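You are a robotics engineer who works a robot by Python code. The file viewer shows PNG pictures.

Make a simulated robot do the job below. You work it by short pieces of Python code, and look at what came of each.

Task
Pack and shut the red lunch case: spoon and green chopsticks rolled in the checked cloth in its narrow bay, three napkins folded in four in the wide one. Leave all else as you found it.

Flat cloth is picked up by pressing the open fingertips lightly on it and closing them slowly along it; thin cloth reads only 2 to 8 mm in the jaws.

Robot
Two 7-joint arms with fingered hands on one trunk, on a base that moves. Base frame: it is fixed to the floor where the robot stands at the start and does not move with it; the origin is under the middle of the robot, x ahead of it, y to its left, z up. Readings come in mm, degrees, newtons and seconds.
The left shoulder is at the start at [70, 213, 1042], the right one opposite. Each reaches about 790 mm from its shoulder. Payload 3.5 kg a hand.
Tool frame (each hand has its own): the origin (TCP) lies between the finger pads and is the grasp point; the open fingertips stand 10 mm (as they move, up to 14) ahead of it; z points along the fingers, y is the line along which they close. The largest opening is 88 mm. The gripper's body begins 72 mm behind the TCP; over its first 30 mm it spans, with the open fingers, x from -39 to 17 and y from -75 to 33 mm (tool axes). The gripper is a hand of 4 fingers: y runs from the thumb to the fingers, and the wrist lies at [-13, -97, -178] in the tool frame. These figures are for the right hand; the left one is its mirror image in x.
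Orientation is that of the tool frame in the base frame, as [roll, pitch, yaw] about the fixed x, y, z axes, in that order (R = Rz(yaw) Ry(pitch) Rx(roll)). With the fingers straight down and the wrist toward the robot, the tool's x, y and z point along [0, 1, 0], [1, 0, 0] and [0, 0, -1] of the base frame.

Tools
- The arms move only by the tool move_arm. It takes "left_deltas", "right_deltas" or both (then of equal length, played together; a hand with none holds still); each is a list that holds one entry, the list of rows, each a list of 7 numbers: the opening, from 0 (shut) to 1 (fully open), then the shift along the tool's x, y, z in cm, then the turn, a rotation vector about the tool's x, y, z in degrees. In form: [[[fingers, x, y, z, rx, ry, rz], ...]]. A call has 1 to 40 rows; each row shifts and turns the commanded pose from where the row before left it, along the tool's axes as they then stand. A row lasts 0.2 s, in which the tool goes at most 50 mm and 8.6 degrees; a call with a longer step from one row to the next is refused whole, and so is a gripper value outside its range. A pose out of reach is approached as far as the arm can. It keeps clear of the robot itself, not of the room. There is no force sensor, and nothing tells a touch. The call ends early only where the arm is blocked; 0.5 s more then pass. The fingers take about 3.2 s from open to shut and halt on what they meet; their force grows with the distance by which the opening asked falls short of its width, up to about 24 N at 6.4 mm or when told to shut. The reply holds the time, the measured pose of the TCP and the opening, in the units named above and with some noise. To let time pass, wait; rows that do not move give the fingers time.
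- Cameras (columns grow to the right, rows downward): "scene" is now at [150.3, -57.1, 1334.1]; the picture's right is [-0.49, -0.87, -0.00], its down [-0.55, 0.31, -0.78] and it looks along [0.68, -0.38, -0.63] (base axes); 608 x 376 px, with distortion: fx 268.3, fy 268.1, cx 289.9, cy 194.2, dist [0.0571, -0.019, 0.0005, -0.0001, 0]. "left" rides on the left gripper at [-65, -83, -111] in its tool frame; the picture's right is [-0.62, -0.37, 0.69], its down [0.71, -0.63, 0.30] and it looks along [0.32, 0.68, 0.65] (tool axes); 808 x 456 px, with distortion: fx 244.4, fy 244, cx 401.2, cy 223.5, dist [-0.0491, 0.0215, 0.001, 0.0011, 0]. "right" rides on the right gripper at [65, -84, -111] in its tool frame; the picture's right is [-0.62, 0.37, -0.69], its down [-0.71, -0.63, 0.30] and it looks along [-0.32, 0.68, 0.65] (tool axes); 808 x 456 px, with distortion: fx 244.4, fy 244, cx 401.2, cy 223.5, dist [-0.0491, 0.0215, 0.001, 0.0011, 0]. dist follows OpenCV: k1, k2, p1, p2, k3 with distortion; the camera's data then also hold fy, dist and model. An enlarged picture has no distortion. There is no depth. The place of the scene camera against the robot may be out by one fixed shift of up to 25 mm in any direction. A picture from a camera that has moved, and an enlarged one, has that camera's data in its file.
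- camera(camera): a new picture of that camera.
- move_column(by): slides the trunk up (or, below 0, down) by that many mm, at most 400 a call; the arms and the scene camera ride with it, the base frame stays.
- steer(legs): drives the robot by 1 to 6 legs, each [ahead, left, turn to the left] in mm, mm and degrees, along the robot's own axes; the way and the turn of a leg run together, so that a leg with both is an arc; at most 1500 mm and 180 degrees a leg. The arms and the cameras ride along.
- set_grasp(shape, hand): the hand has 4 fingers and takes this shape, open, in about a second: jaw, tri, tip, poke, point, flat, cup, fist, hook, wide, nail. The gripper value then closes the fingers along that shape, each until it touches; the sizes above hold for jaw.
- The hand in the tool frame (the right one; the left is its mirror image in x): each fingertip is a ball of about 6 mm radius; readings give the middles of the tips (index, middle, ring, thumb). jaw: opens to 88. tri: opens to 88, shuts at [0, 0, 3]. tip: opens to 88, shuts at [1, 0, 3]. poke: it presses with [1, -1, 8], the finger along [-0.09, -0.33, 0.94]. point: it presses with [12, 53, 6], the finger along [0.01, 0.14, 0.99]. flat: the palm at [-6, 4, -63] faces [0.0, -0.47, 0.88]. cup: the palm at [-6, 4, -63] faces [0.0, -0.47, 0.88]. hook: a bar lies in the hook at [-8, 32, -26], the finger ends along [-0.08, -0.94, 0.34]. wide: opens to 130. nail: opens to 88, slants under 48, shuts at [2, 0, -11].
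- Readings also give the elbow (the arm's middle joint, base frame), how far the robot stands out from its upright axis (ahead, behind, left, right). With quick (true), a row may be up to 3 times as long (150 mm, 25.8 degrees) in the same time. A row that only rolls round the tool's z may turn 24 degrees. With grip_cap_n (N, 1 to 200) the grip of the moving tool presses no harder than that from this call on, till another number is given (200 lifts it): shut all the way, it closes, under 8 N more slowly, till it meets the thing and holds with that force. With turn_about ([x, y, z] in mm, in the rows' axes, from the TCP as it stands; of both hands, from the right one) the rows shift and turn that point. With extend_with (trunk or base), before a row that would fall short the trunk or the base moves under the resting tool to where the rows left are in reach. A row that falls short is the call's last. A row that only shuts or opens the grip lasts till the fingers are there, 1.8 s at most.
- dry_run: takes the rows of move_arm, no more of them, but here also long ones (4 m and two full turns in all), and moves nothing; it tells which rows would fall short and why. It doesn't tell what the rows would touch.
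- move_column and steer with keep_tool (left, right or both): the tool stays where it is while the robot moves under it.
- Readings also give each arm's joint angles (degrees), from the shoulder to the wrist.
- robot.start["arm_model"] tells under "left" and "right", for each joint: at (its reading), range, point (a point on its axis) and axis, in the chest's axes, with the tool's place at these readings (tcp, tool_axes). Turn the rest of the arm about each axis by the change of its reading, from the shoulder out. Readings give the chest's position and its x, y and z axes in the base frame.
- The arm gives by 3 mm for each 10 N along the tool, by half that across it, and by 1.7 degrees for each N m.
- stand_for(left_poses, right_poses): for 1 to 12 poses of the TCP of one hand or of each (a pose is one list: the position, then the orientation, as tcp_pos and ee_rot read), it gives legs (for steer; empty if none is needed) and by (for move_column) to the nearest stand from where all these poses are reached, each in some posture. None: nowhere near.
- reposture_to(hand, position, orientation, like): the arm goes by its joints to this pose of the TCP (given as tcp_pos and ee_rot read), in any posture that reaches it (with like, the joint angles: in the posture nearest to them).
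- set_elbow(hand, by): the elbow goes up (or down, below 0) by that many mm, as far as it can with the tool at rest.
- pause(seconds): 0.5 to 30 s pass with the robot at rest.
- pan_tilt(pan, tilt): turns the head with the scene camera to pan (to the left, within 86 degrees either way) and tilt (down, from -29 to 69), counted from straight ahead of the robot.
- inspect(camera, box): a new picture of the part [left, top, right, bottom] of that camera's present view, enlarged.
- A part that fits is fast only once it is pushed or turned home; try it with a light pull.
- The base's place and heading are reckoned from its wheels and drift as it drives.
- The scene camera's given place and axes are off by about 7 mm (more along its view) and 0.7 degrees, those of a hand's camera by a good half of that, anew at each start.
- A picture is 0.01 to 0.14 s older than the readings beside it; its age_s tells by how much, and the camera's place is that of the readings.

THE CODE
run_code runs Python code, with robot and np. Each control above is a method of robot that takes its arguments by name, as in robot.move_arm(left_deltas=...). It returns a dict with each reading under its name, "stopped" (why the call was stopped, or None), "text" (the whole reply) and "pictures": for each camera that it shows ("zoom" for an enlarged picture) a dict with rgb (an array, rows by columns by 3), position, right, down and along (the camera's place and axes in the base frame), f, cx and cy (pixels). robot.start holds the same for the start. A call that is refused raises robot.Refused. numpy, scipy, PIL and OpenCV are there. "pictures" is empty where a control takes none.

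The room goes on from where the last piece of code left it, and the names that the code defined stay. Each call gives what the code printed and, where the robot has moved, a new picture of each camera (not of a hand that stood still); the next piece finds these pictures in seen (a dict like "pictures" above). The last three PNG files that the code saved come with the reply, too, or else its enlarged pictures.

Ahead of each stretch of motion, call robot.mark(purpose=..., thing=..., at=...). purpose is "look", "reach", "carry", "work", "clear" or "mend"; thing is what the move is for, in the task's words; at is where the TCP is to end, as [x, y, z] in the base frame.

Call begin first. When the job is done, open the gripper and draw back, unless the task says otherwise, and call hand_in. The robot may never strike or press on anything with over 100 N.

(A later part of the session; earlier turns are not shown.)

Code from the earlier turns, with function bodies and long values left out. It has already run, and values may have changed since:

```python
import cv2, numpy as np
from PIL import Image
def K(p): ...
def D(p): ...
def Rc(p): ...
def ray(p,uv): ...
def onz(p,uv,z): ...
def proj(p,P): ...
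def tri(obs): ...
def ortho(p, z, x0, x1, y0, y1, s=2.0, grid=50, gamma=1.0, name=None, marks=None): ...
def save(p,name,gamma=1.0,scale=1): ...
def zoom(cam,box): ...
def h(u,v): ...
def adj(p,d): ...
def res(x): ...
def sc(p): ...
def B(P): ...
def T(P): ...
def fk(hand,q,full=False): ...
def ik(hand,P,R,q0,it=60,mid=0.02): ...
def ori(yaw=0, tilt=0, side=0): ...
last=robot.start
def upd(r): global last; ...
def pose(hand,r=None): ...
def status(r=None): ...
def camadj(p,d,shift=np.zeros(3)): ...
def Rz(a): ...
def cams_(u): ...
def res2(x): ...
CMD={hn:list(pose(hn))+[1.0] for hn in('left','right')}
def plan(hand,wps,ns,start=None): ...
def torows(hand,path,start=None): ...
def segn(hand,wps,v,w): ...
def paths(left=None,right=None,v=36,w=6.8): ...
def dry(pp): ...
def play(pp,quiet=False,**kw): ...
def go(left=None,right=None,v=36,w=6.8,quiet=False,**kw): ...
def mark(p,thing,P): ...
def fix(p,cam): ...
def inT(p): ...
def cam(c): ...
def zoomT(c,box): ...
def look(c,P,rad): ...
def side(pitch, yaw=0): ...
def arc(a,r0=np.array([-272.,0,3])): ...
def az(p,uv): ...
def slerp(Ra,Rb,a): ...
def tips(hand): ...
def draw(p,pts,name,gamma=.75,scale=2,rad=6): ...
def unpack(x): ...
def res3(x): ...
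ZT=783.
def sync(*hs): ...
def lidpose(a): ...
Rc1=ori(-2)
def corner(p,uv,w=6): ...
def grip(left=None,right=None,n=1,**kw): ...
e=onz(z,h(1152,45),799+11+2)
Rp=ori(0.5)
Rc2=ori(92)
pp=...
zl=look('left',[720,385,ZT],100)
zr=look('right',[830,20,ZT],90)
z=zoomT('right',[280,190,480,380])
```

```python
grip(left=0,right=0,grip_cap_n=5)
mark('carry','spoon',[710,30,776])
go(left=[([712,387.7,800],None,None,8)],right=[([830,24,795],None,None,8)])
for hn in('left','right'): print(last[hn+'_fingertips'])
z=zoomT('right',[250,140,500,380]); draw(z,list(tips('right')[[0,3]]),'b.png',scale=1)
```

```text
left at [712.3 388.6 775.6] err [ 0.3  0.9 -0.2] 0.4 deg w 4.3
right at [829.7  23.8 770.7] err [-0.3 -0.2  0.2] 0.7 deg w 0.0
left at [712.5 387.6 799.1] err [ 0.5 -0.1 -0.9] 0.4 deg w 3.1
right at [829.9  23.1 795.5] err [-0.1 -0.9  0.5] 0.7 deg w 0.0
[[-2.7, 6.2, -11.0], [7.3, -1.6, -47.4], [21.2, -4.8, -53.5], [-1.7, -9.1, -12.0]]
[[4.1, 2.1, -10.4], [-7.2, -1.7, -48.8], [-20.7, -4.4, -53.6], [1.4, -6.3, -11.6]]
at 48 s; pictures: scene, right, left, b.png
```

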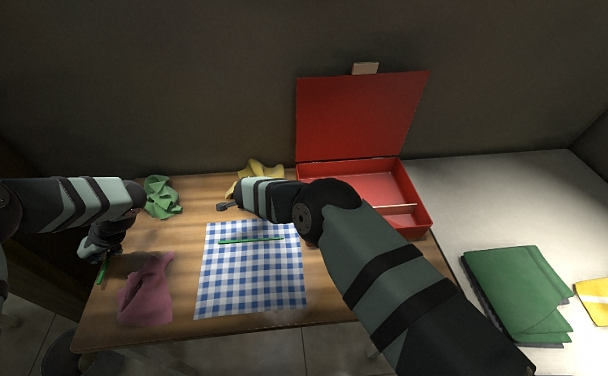

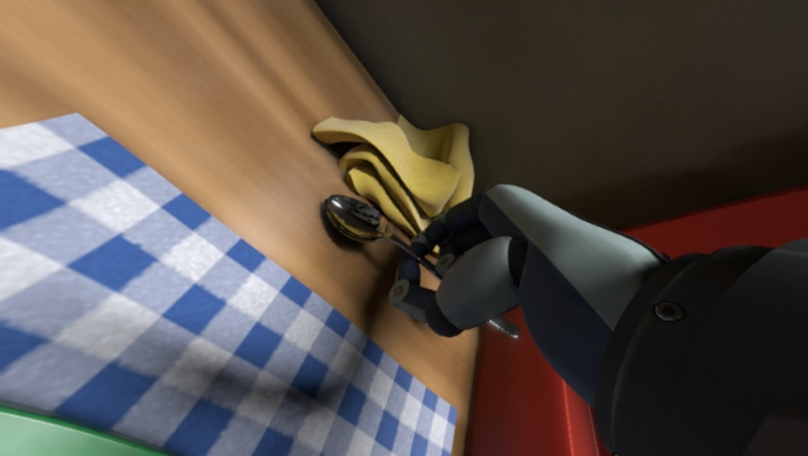

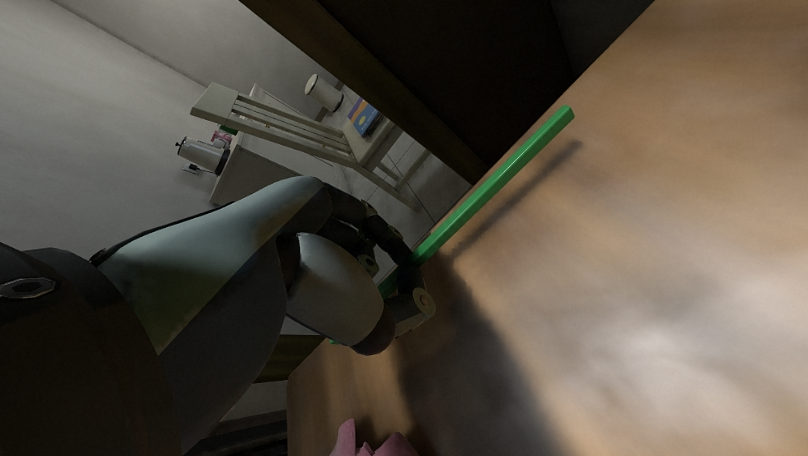

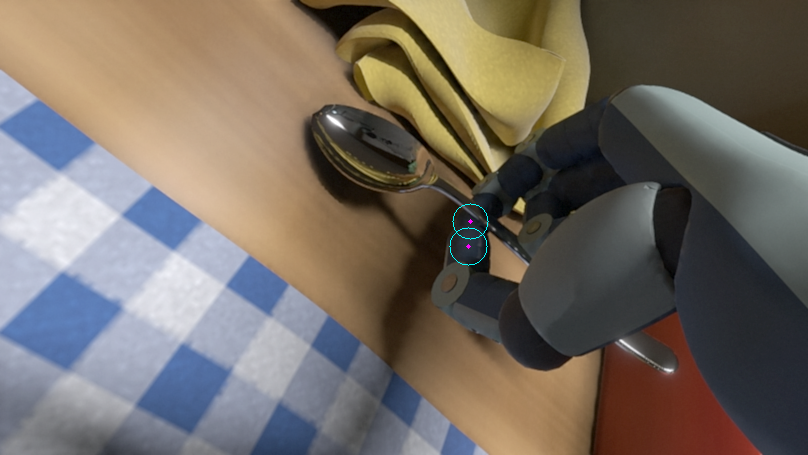

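```python
print(zr['position'])
mark('mend','spoon',[830,33,775])
go(right=[([830,24,773],None,None,8)])
grip(right=.17)
rT=zoomT('right',[280,150,480,340]); save(rT,'a.png',scale=2,gamma=.7); save(zr,'b.png',scale=2,gamma=.7)
```

```text
[745.2  87.8 935.5]
right at [829.8  24.2 773.4] err [-0.2  0.2  0.4] 0.6 deg w 0.0
right at [830.1  23.8 773.8] err [ 0.1 -0.2  0.8] 0.7 deg w 14.4
at 51 s; pictures: scene, right, a.png, b.png
```

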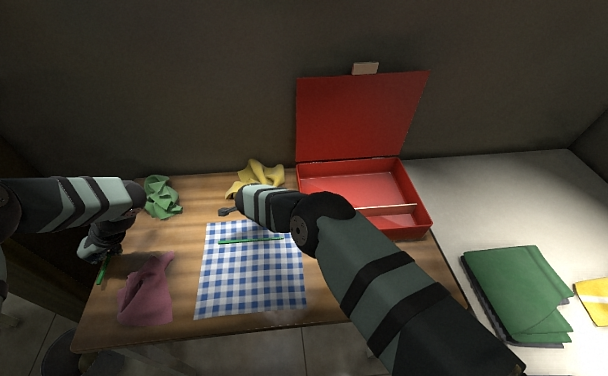

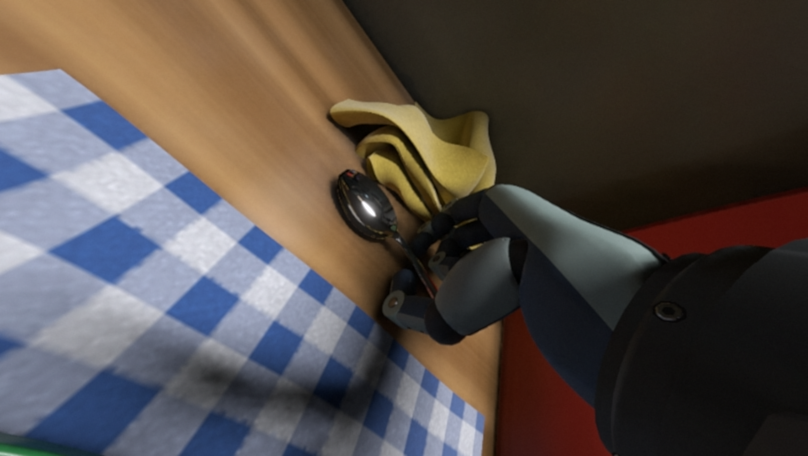

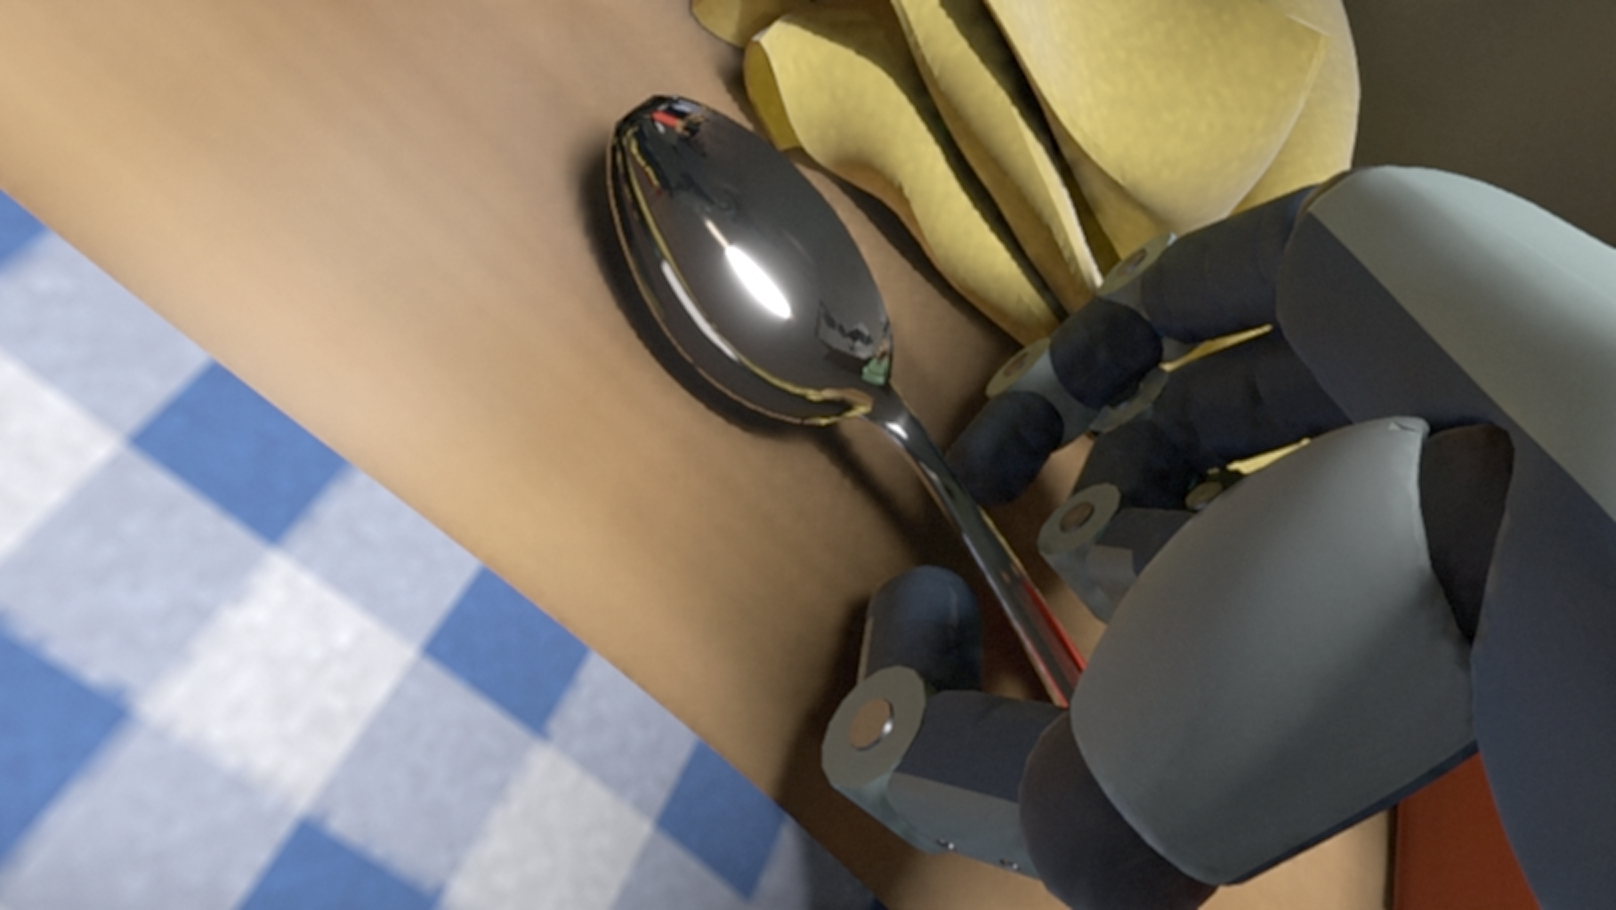

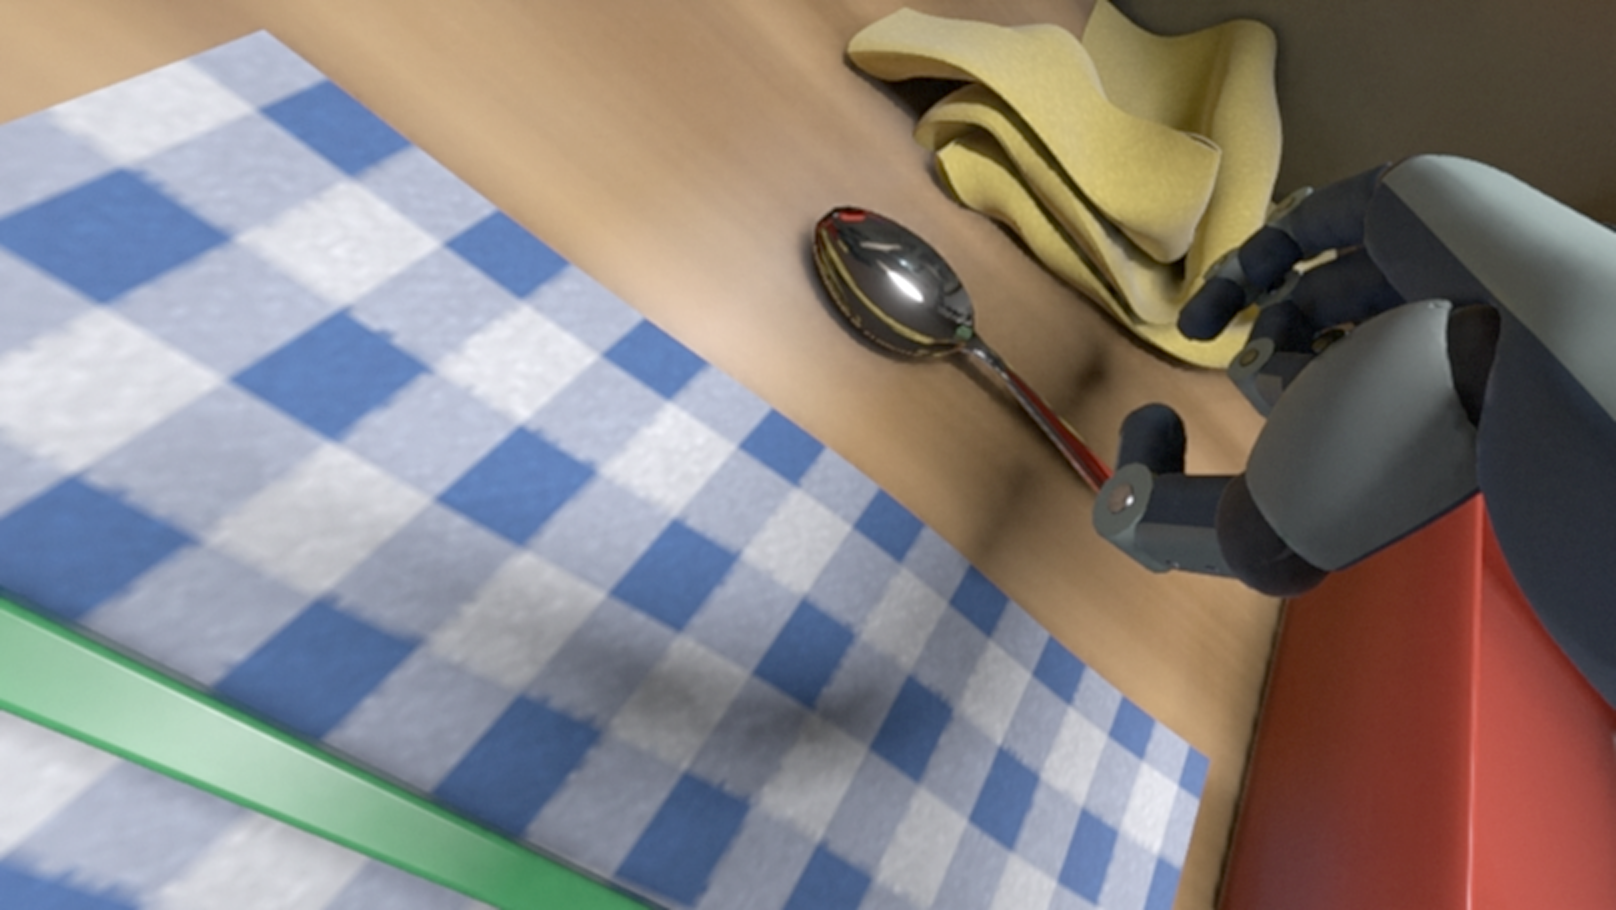

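```python
zq=zoomT('right',[280,190,480,380]); zq['position']=zq['position']+[-.4,.2,-2.9]
N,e=tri([(zr,h(968,343)),(zq,(443,113))]); print(N,e)
for zz_ in (784,786,788): print(zz_,[onz(rT,h(*uv),zz_).round(1).tolist() for uv in((880,403),(935,475),(985,545),(1060,670),(655,100))])
print(tips('right')[[0,3]])
```

```text
[824.5  48.9 792.5] [0.0, 0.0]
784 [[836.6, 44.4, 784.0], [835.0, 32.3, 784.0], [832.9, 20.6, 784.0], [827.1, 1.3, 784.0], [843.7, 89.6, 784.0]]
786 [[834.8, 45.4, 786.0], [833.2, 33.6, 786.0], [831.1, 22.2, 786.0], [825.4, 3.2, 786.0], [841.7, 89.7, 786.0]]
788 [[832.9, 46.5, 788.0], [831.3, 34.9, 788.0], [829.3, 23.7, 788.0], [823.7, 5.1, 788.0], [839.7, 89.8, 788.0]]
[[842.9  25.3 784.9]
 [816.6  26.8 786. ]]
at 51 s; pictures: 102_zoom.png
```

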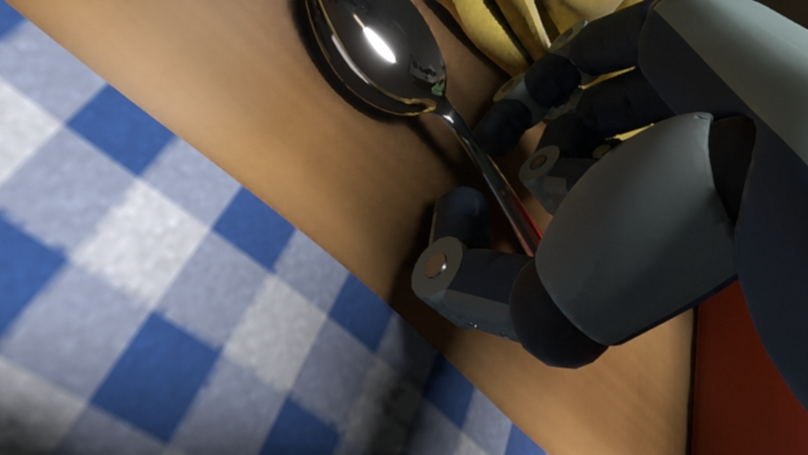

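```python
go(right=[([830,33,777.5],ori(-7),None,5)])
grip(right=0,grip_cap_n=7); print(last['right_fingertips'])
go(right=[([830,33,800],None,None,8)]); print(last['right_fingertips'])
z=zoomT('right',[250,140,560,380]); draw(z,list(tips('right')[[0,3]]),'b.png',scale=1)
```

```text
right at [829.8  33.8 778.7] err [-0.2  0.8  1.2] 0.6 deg w 14.4
right at [829.7  33.9 779.1] err [-0.3  0.9  1.6] 0.6 deg w 0.8
[[3.7, 4.5, -11.2], [-7.0, -3.0, -44.3], [-20.9, -5.3, -49.9], [2.1, -7.8, -12.3]]
right at [828.6  33.5 800.9] err [-1.4  0.5  0.9] 0.5 deg w 0.0
[[3.1, 4.2, -11.1], [-7.2, -2.6, -48.8], [-20.9, -5.0, -54.5], [2.1, -7.8, -12.3]]
at 55 s; pictures: scene, right, b.png
```

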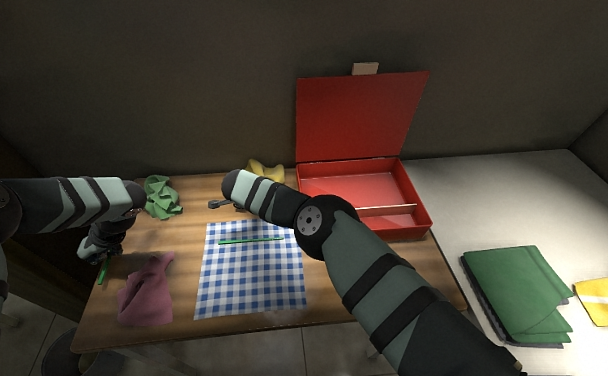

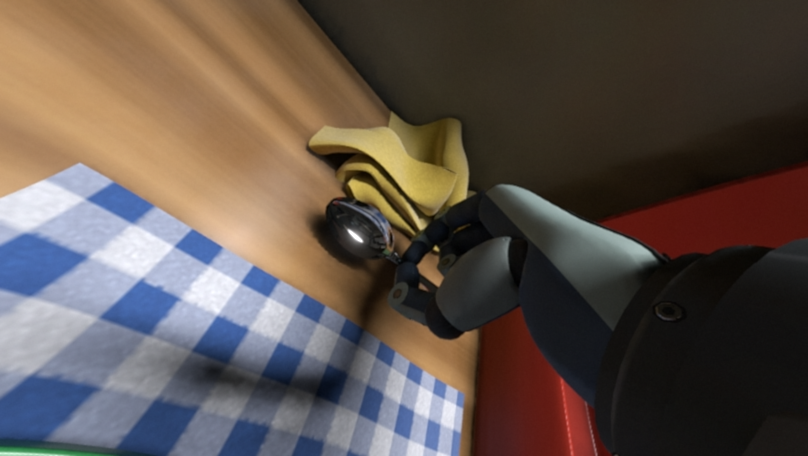

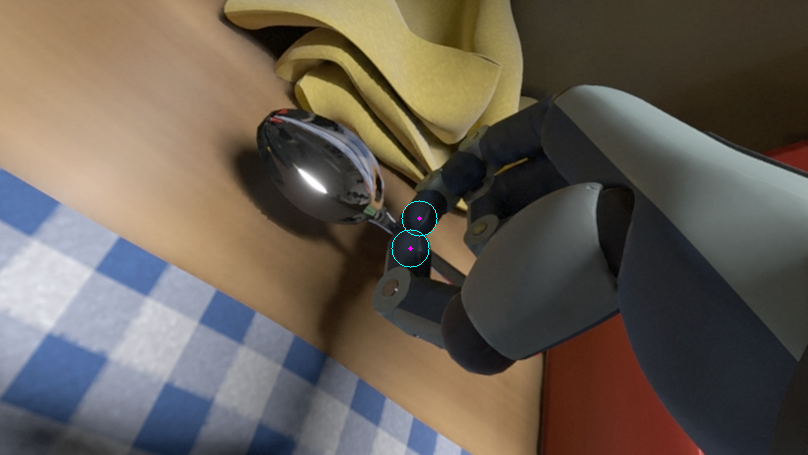

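```python
c=tips('right')[[0,3]].mean(0); print(c)
def onsphere(p,uv,c,r):
    o,d=ray(p,uv); b=np.dot(c-o,d); q=r*r-np.sum((c-o)**2)+b*b
    return [o+d*(b+s*np.sqrt(max(q,0))) for s in(-1,1)]
print(onsphere(z,(275,112),c,55),onsphere(z,(462,281),c,25))
zs_=zoomT('scene',[200,170,300,235]); save(zs_,'a.png',gamma=.6,scale=2)
```

```text
[827.1  36.3 812.6]
[array([832.9,  92.8, 805.4]), array([832.9,  92.8, 805.4])] [array([811.1,  29.3, 830.5]), array([823.7,  11.6, 813.8])]
at 55 s; pictures: a.png
```

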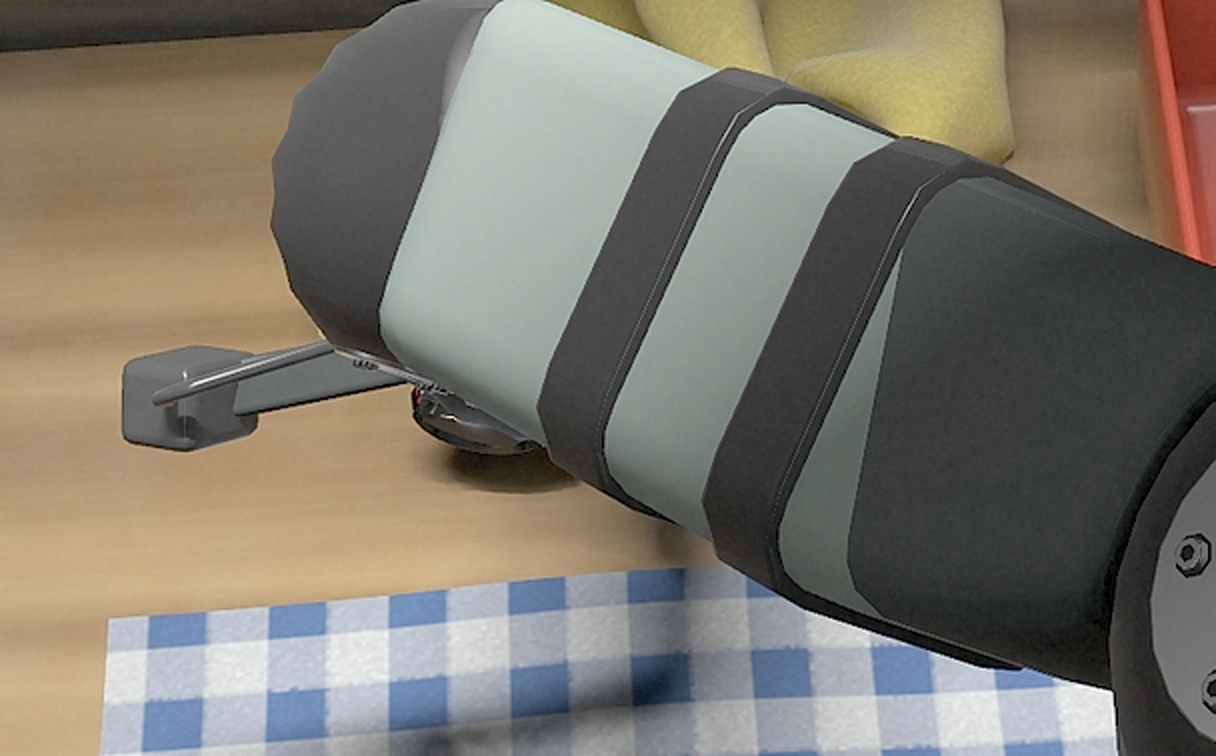

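```python
mark('carry','spoon',[720,50,784])
go(right=[([790,40,812],ori(-4),None,22),([724,50,802],ori(0),None,26),([720,50,784],None,None,8)])
mark('clear','spoon',[760,-110,900])
grip(right=.2)
z=zoomT('right',[250,140,560,380]); draw(z,list(tips('right')[[0,3]]),'b.png',scale=1)
```

```text
right at [719.9  50.4 784.6] err [-0.1  0.4  0.6] 0.3 deg w 0.8
right at [719.8  50.5 784.1] err [-0.2  0.5  0.1] 0.3 deg w 18.3
at 60 s; pictures: scene, right, b.png
```

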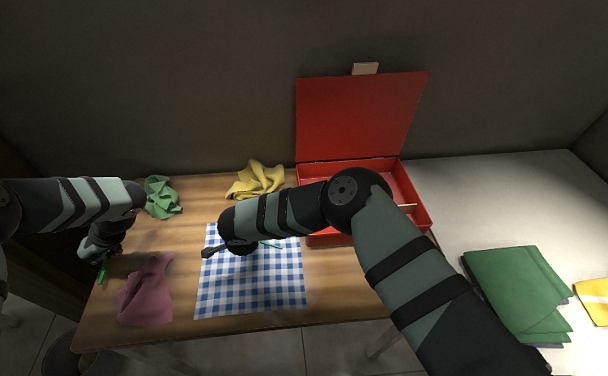

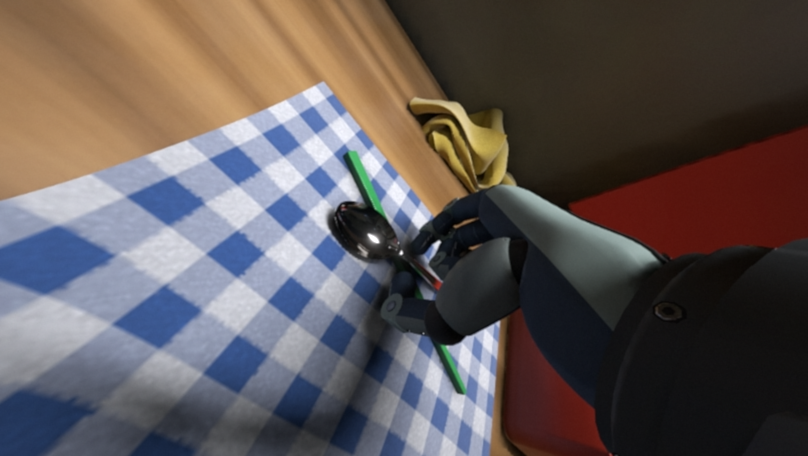

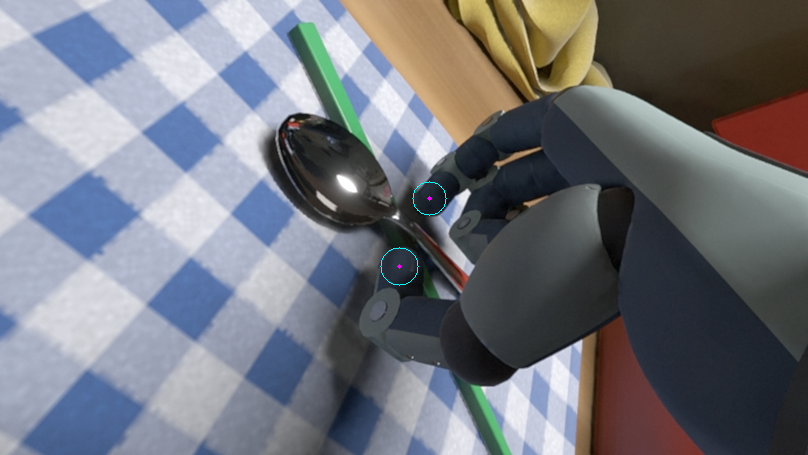

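```python
sync()
pp=paths(right=[([720,49,815],None,.22,14),([735,-20,890],ori(8),.25),([740,-130,915],ori(15),.3)],
         left=[([712,385,830],None,0,14),([712,330,865],ori(60),0),([708,230,860],ori(20),0)])
play(pp)
zs_=look('scene',[700,35,ZT],150); ortho(zs_,ZT+4,520,860,-140,200,s=3,grid=20,gamma=.8,name='a.png')
```

```text
left at [707.4 228.8 859.6] err [-0.6 -1.2 -0.4] 0.3 deg w 3.1
right at [ 739.6 -131.2  914.3] err [-0.4 -1.2 -0.7] 0.1 deg w 26.5
at 63 s; pictures: scene, right, left, a.png
```

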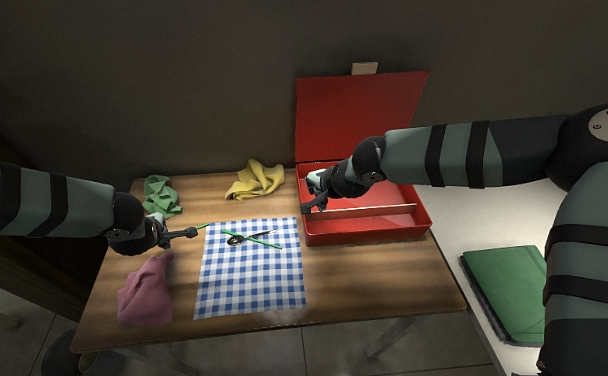

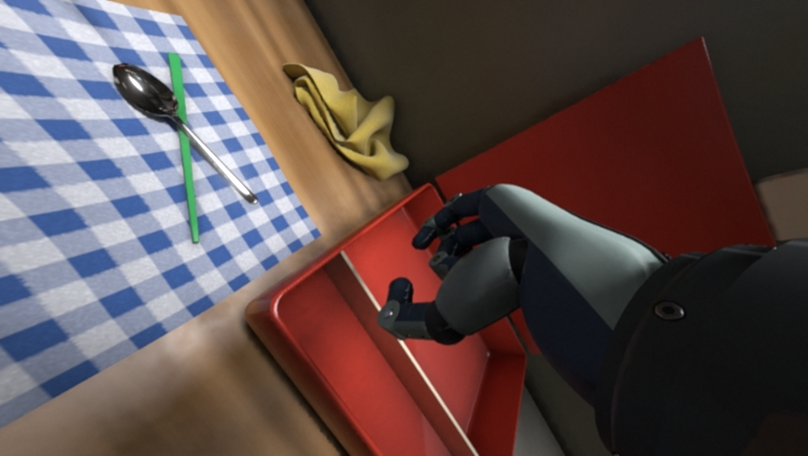

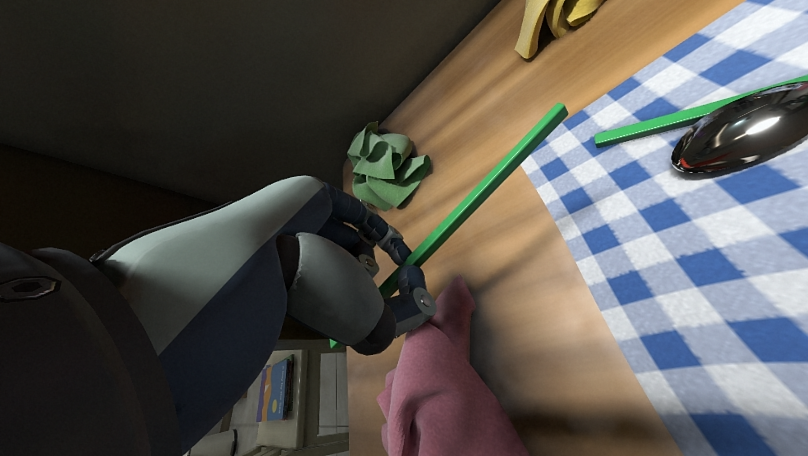

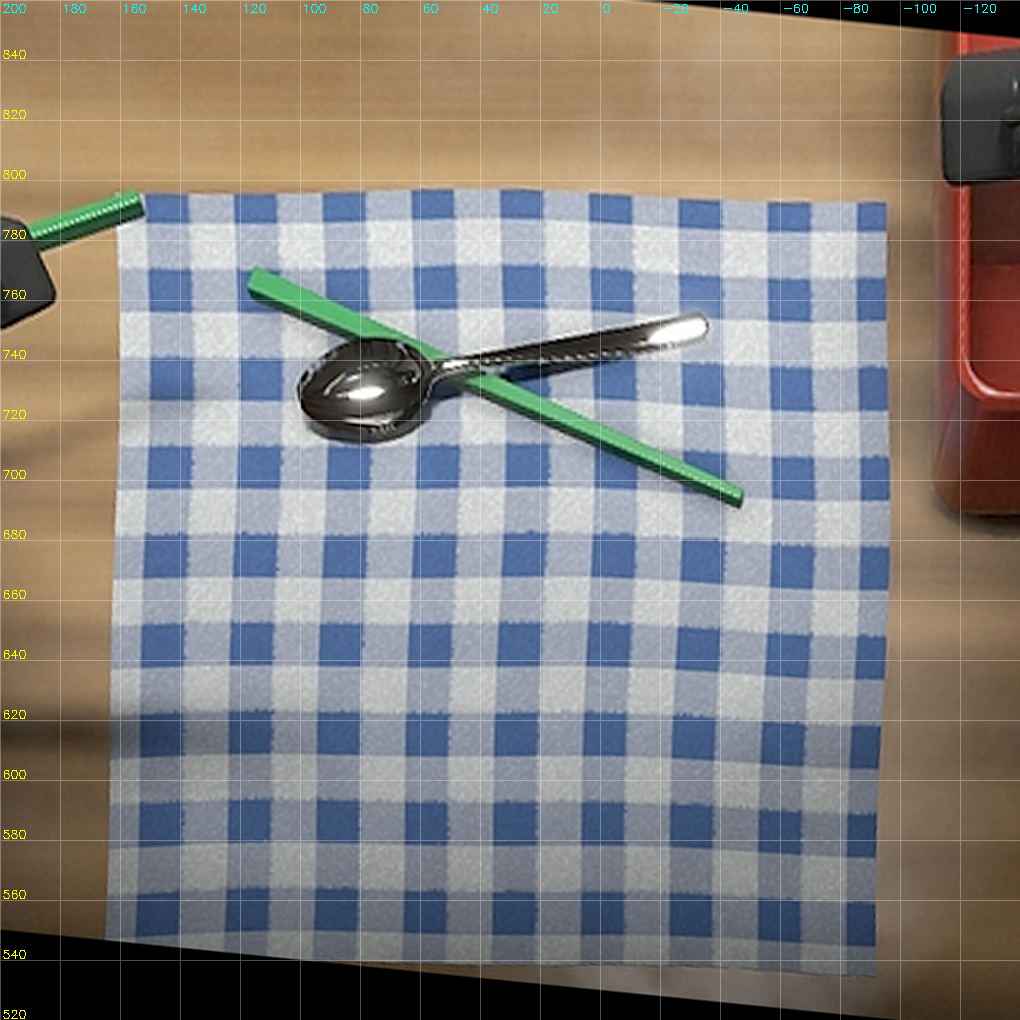

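```python
mark('mend','spoon and green chopstick',[721,-5,788])
upd(robot.set_grasp(shape='jaw',hand='right')); sync('right'); CMD['right'][2]=1.
go(right=[([728,-50,885],ori(6),.85),([721,-5,815],ori(0),.72,24)])
print(last['right_fingertips'])
zr=look('right',[725,30,ZT],100); ortho(zr,775.5+4,640,820,-110,180,s=4,grid=20,gamma=.8,name='b.png',marks=tips('right'))
```

```text
right at [721.3  -3.3 815.7] err [0.3 1.7 0.7] 0.5 deg w 67.1
[[5.2, 40.1, 4.4], [-8.6, 37.7, 3.1], [-22.9, 37.5, -0.1], [0.2, -38.0, 3.0]]
at 66 s; pictures: scene, right, b.png
```

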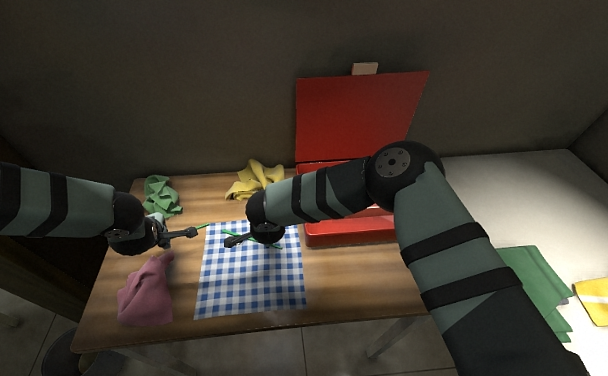

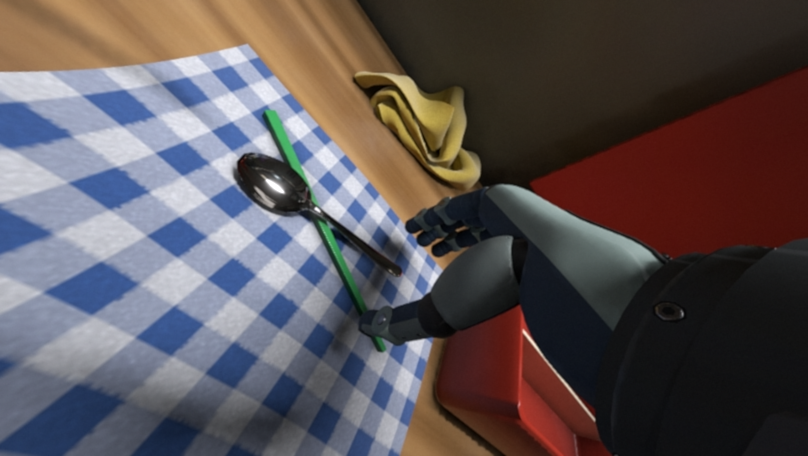

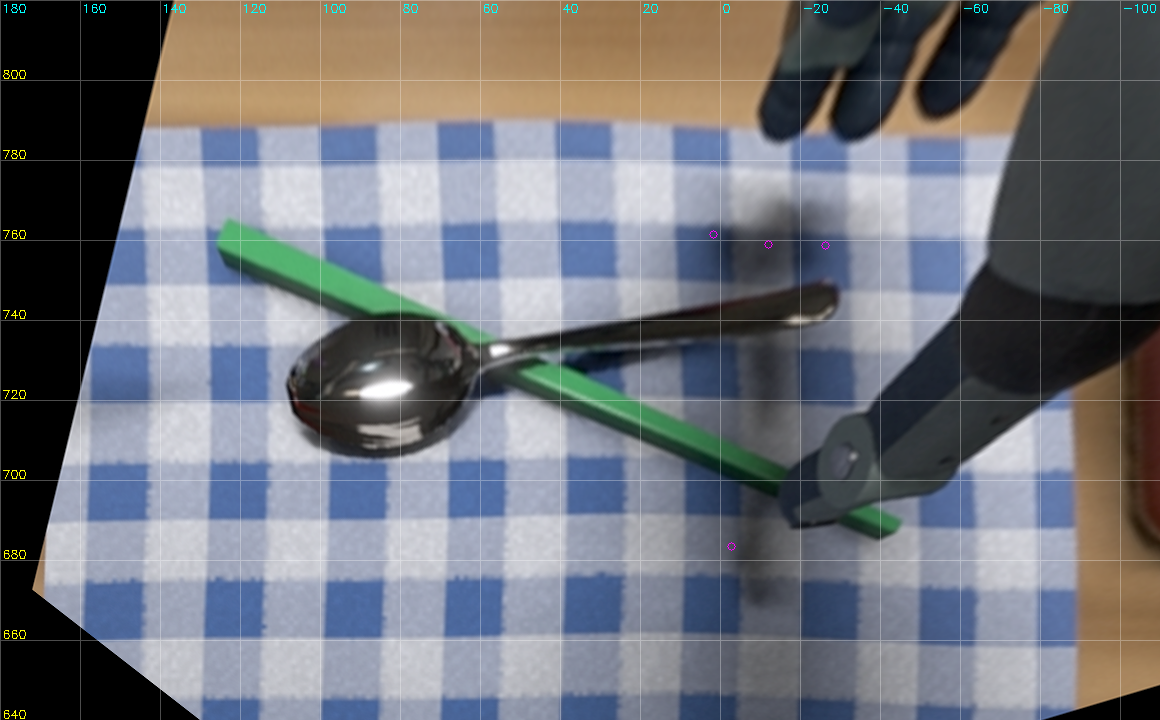

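```python
sync('right')
TIPLOG=[]
def logt(hn): TIPLOG.append((hn,last[hn+'_shape'],last[hn+'_gripper_width'],last[hn+'_fingertips'])); print(hn,last[hn+'_gripper_width'],last[hn+'_fingertips'])
go(right=[([723,-4,788.7],ori(0),.68,12)]); logt('right')
go(right=[([724,-4,788.7],None,.38,None,4)],grip_cap_n=5); logt('right')
go(right=[([725,-4,788.5],None,.13,None,4)]); logt('right')
zr=look('right',[725,30,ZT],100); ortho(zr,775.5+4,640,820,-110,180,s=4,grid=20,gamma=.8,name='b.png',marks=tips('right'))
```

```text
right at [722.9  -4.4 788.9] err [-0.1 -0.4  0.2] 0.4 deg w 61.6
right 61.6 [[6.2, 38.9, 2.9], [-9.8, 35.5, 3.2], [-22.2, 35.9, -0.8], [-0.5, -36.5, 3.2]]
right at [723.9  -4.3 788.5] err [-0.1 -0.3 -0.2] 0.5 deg w 33.1
right 33.1 [[4.5, 21.7, 4.0], [-9.4, 23.4, 3.6], [-22.9, 22.8, 0.2], [-0.1, -21.9, 2.1]]
right at [724.8  -4.8 788.3] err [-0.2 -0.8 -0.2] 0.5 deg w 12.1
right 12.1 [[5.2, 10.1, 2.7], [-9.0, 12.0, 2.8], [-23.0, 8.4, -0.4], [0.1, -8.2, 1.0]]
at 74 s; pictures: scene, right, b.png
```

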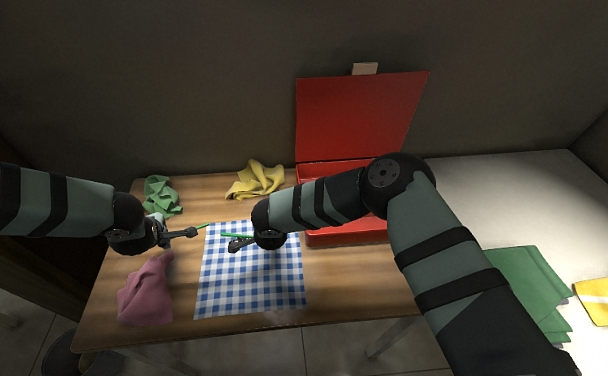

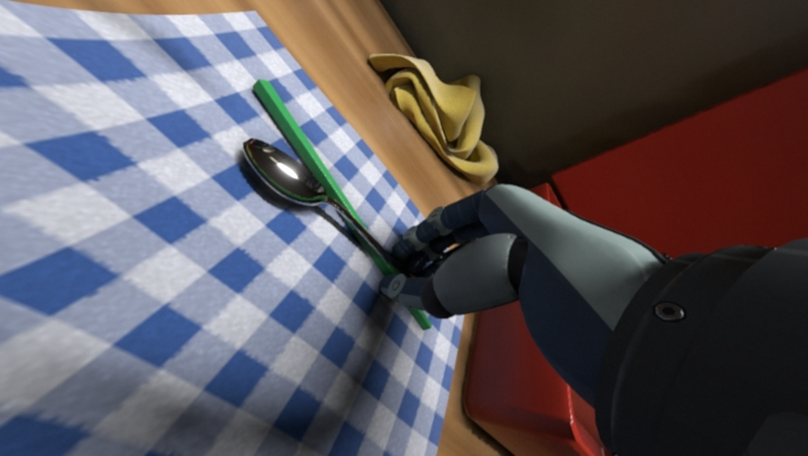

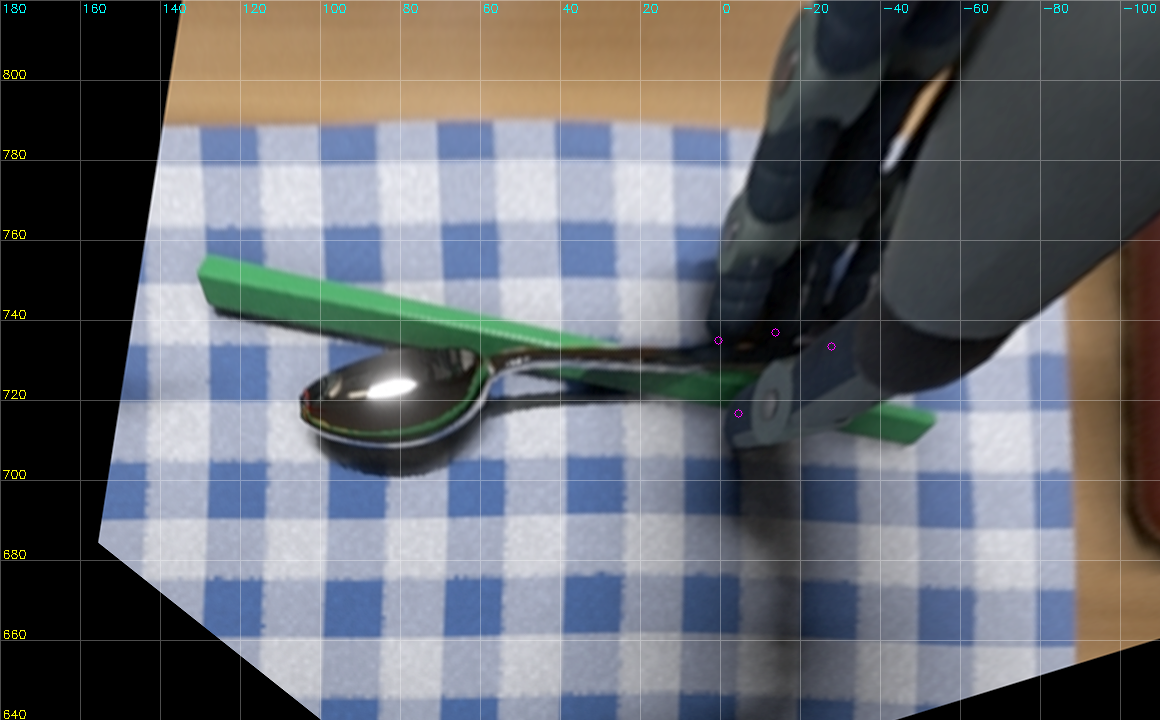

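```python
mark('carry','second green chopstick',[730,46,790])
sync('left')
grip(right=.26,grip_cap_n=5)
pp=paths(right=[([726,-8,820],None,.28,16),([745,-70,885],ori(8),.3),([760,-140,900],ori(12),.3)],
         left=[([709,226,858],ori(19),0),([718,150,845],ori(10),0),([730,48,815],ori(3),0,26)])
play(pp)
zl=look('left',[725,20,ZT],110); ortho(zl,781.5+6,660,830,-110,180,s=4,grid=20,gamma=.8,name='b.png',marks=tips('left')[[0,3]])
lT=cam('left'); print(onz(lT,(563,109),815+12))
```

```text
right at [724.8  -4.8 787.9] err [-0.2 -0.8 -0.6] 0.5 deg w 20.3
left at [729.   48.6 814.1] err [-1.   0.6 -0.9] 0.2 deg w 3.1
right at [ 760.3 -140.6  899.3] err [ 0.3 -0.6 -0.7] 0.4 deg w 24.6
[727.3 -53.5 827. ]
at 78 s; pictures: scene, right, left, b.png
```

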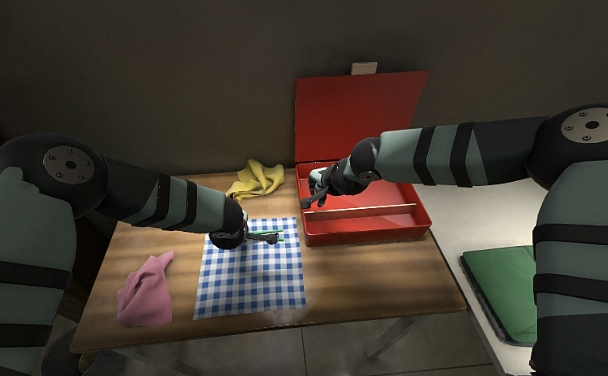

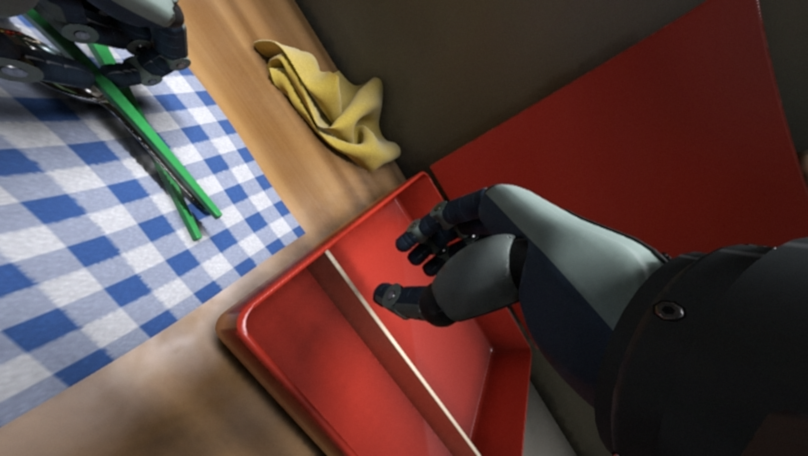

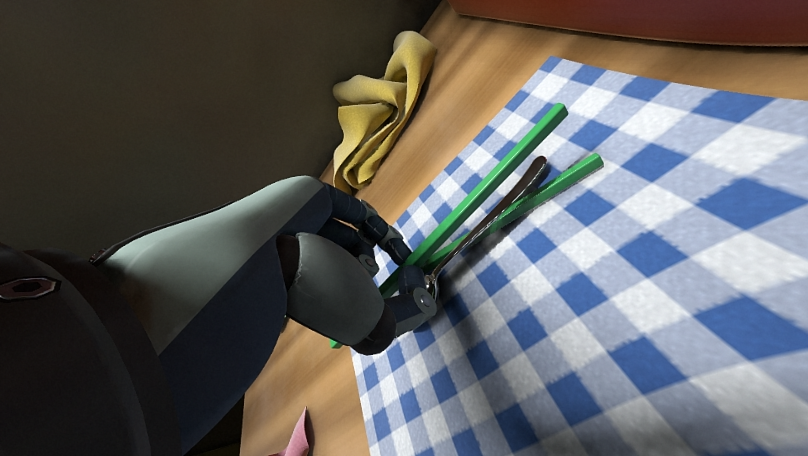

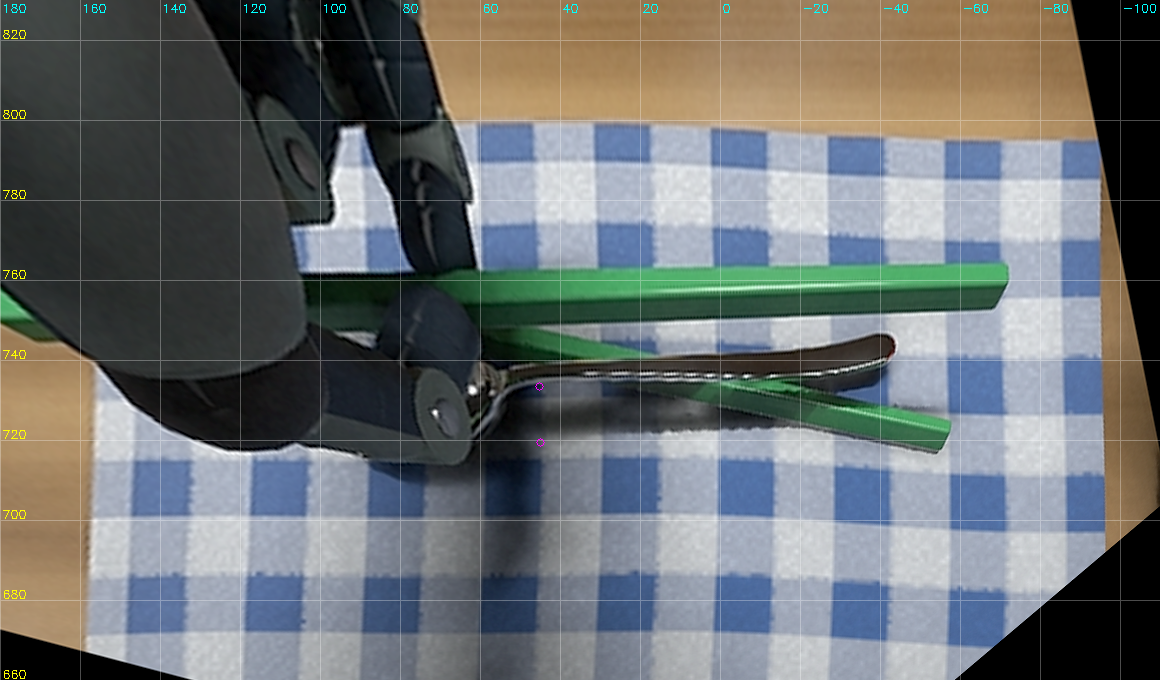

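```python
go(left=[([723,45,792.5],ori(2.5),None,9)])
mark('clear','second green chopstick',[770,150,860])
go(left=[(None,None,.16,None,3)])
go(left=[([723,47,822],None,.2,14),([750,130,865],ori(-8),.25),([770,175,870],ori(-12),.3)])
zs_=look('scene',[700,35,ZT],150); ortho(zs_,ZT+4,620,860,-140,200,s=3,grid=20,gamma=.8,name='a.png')
```

```text
left at [722.5  45.4 791.6] err [-0.5  0.4 -0.9] 0.3 deg w 3.1
left at [722.5  44.8 791.9] err [-0.5 -0.2 -0.6] 0.3 deg w 14.0
left at [769.4 174.7 869.5] err [-0.6 -0.3 -0.5] 0.3 deg w 25.7
at 86 s; pictures: scene, left, a.png
```

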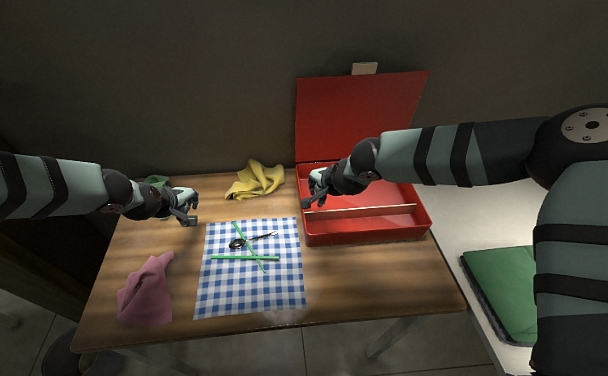

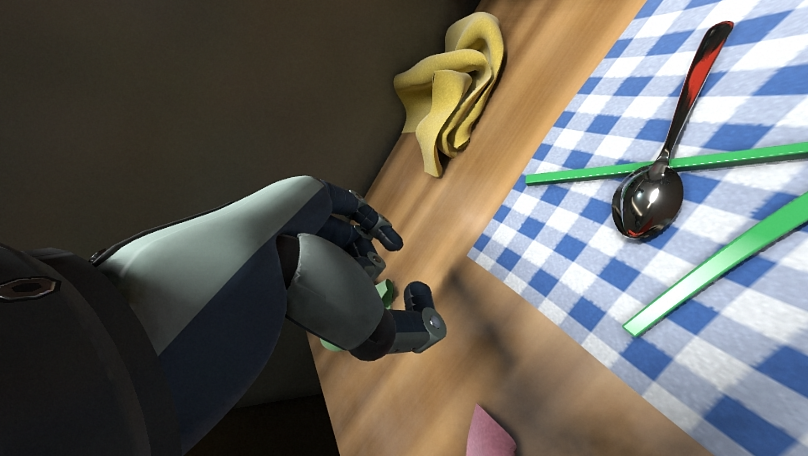

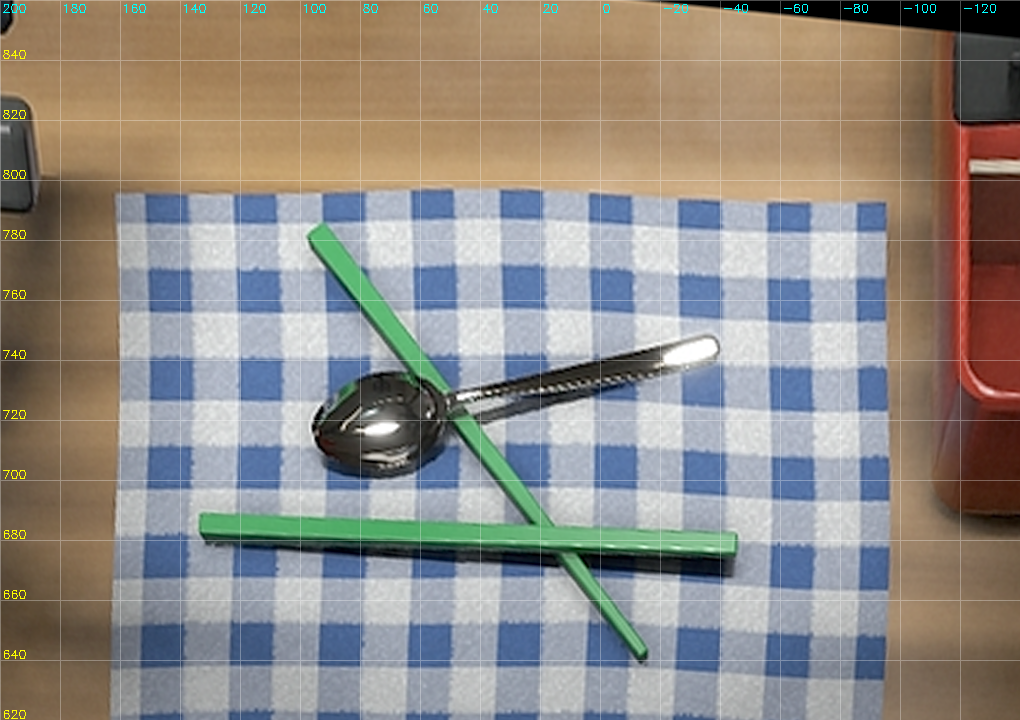

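```python
zl=look('left',[725,40,ZT],100); ortho(zl,782.3+6,620,830,-70,170,s=4,grid=20,gamma=.8,name='b.png')
```

```text
at 87 s; pictures: b.png
```

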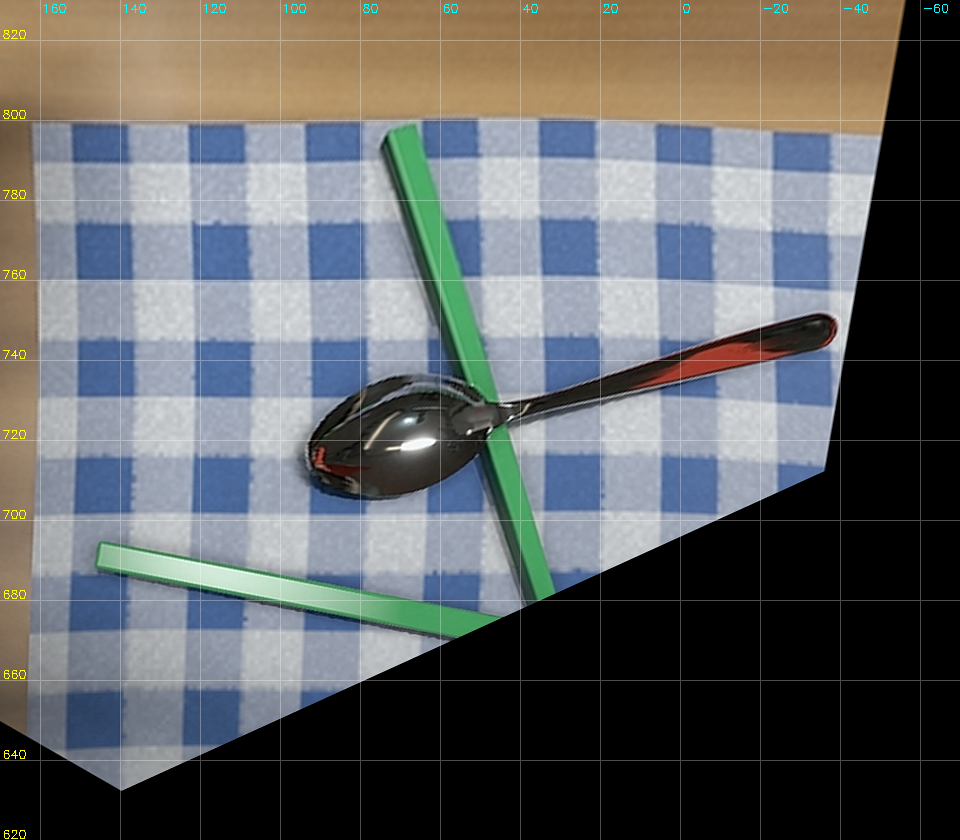

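```python
import time
ims=[]
for i in range(4):
    zs_=zoomT('scene',[195,205,305,290]); ims.append(ortho(zs_,ZT+4,580,860,-120,200,s=2,grid=20,gamma=.8))
    if i<3: upd(robot.pause(seconds=.5)); print(last['time_s'])
Image.fromarray(np.vstack([np.hstack(ims[:2]),np.hstack(ims[2:])])).save('a.png')
```

```text
87.2
88.4
88.9
at 89 s; pictures: scene, a.png
```

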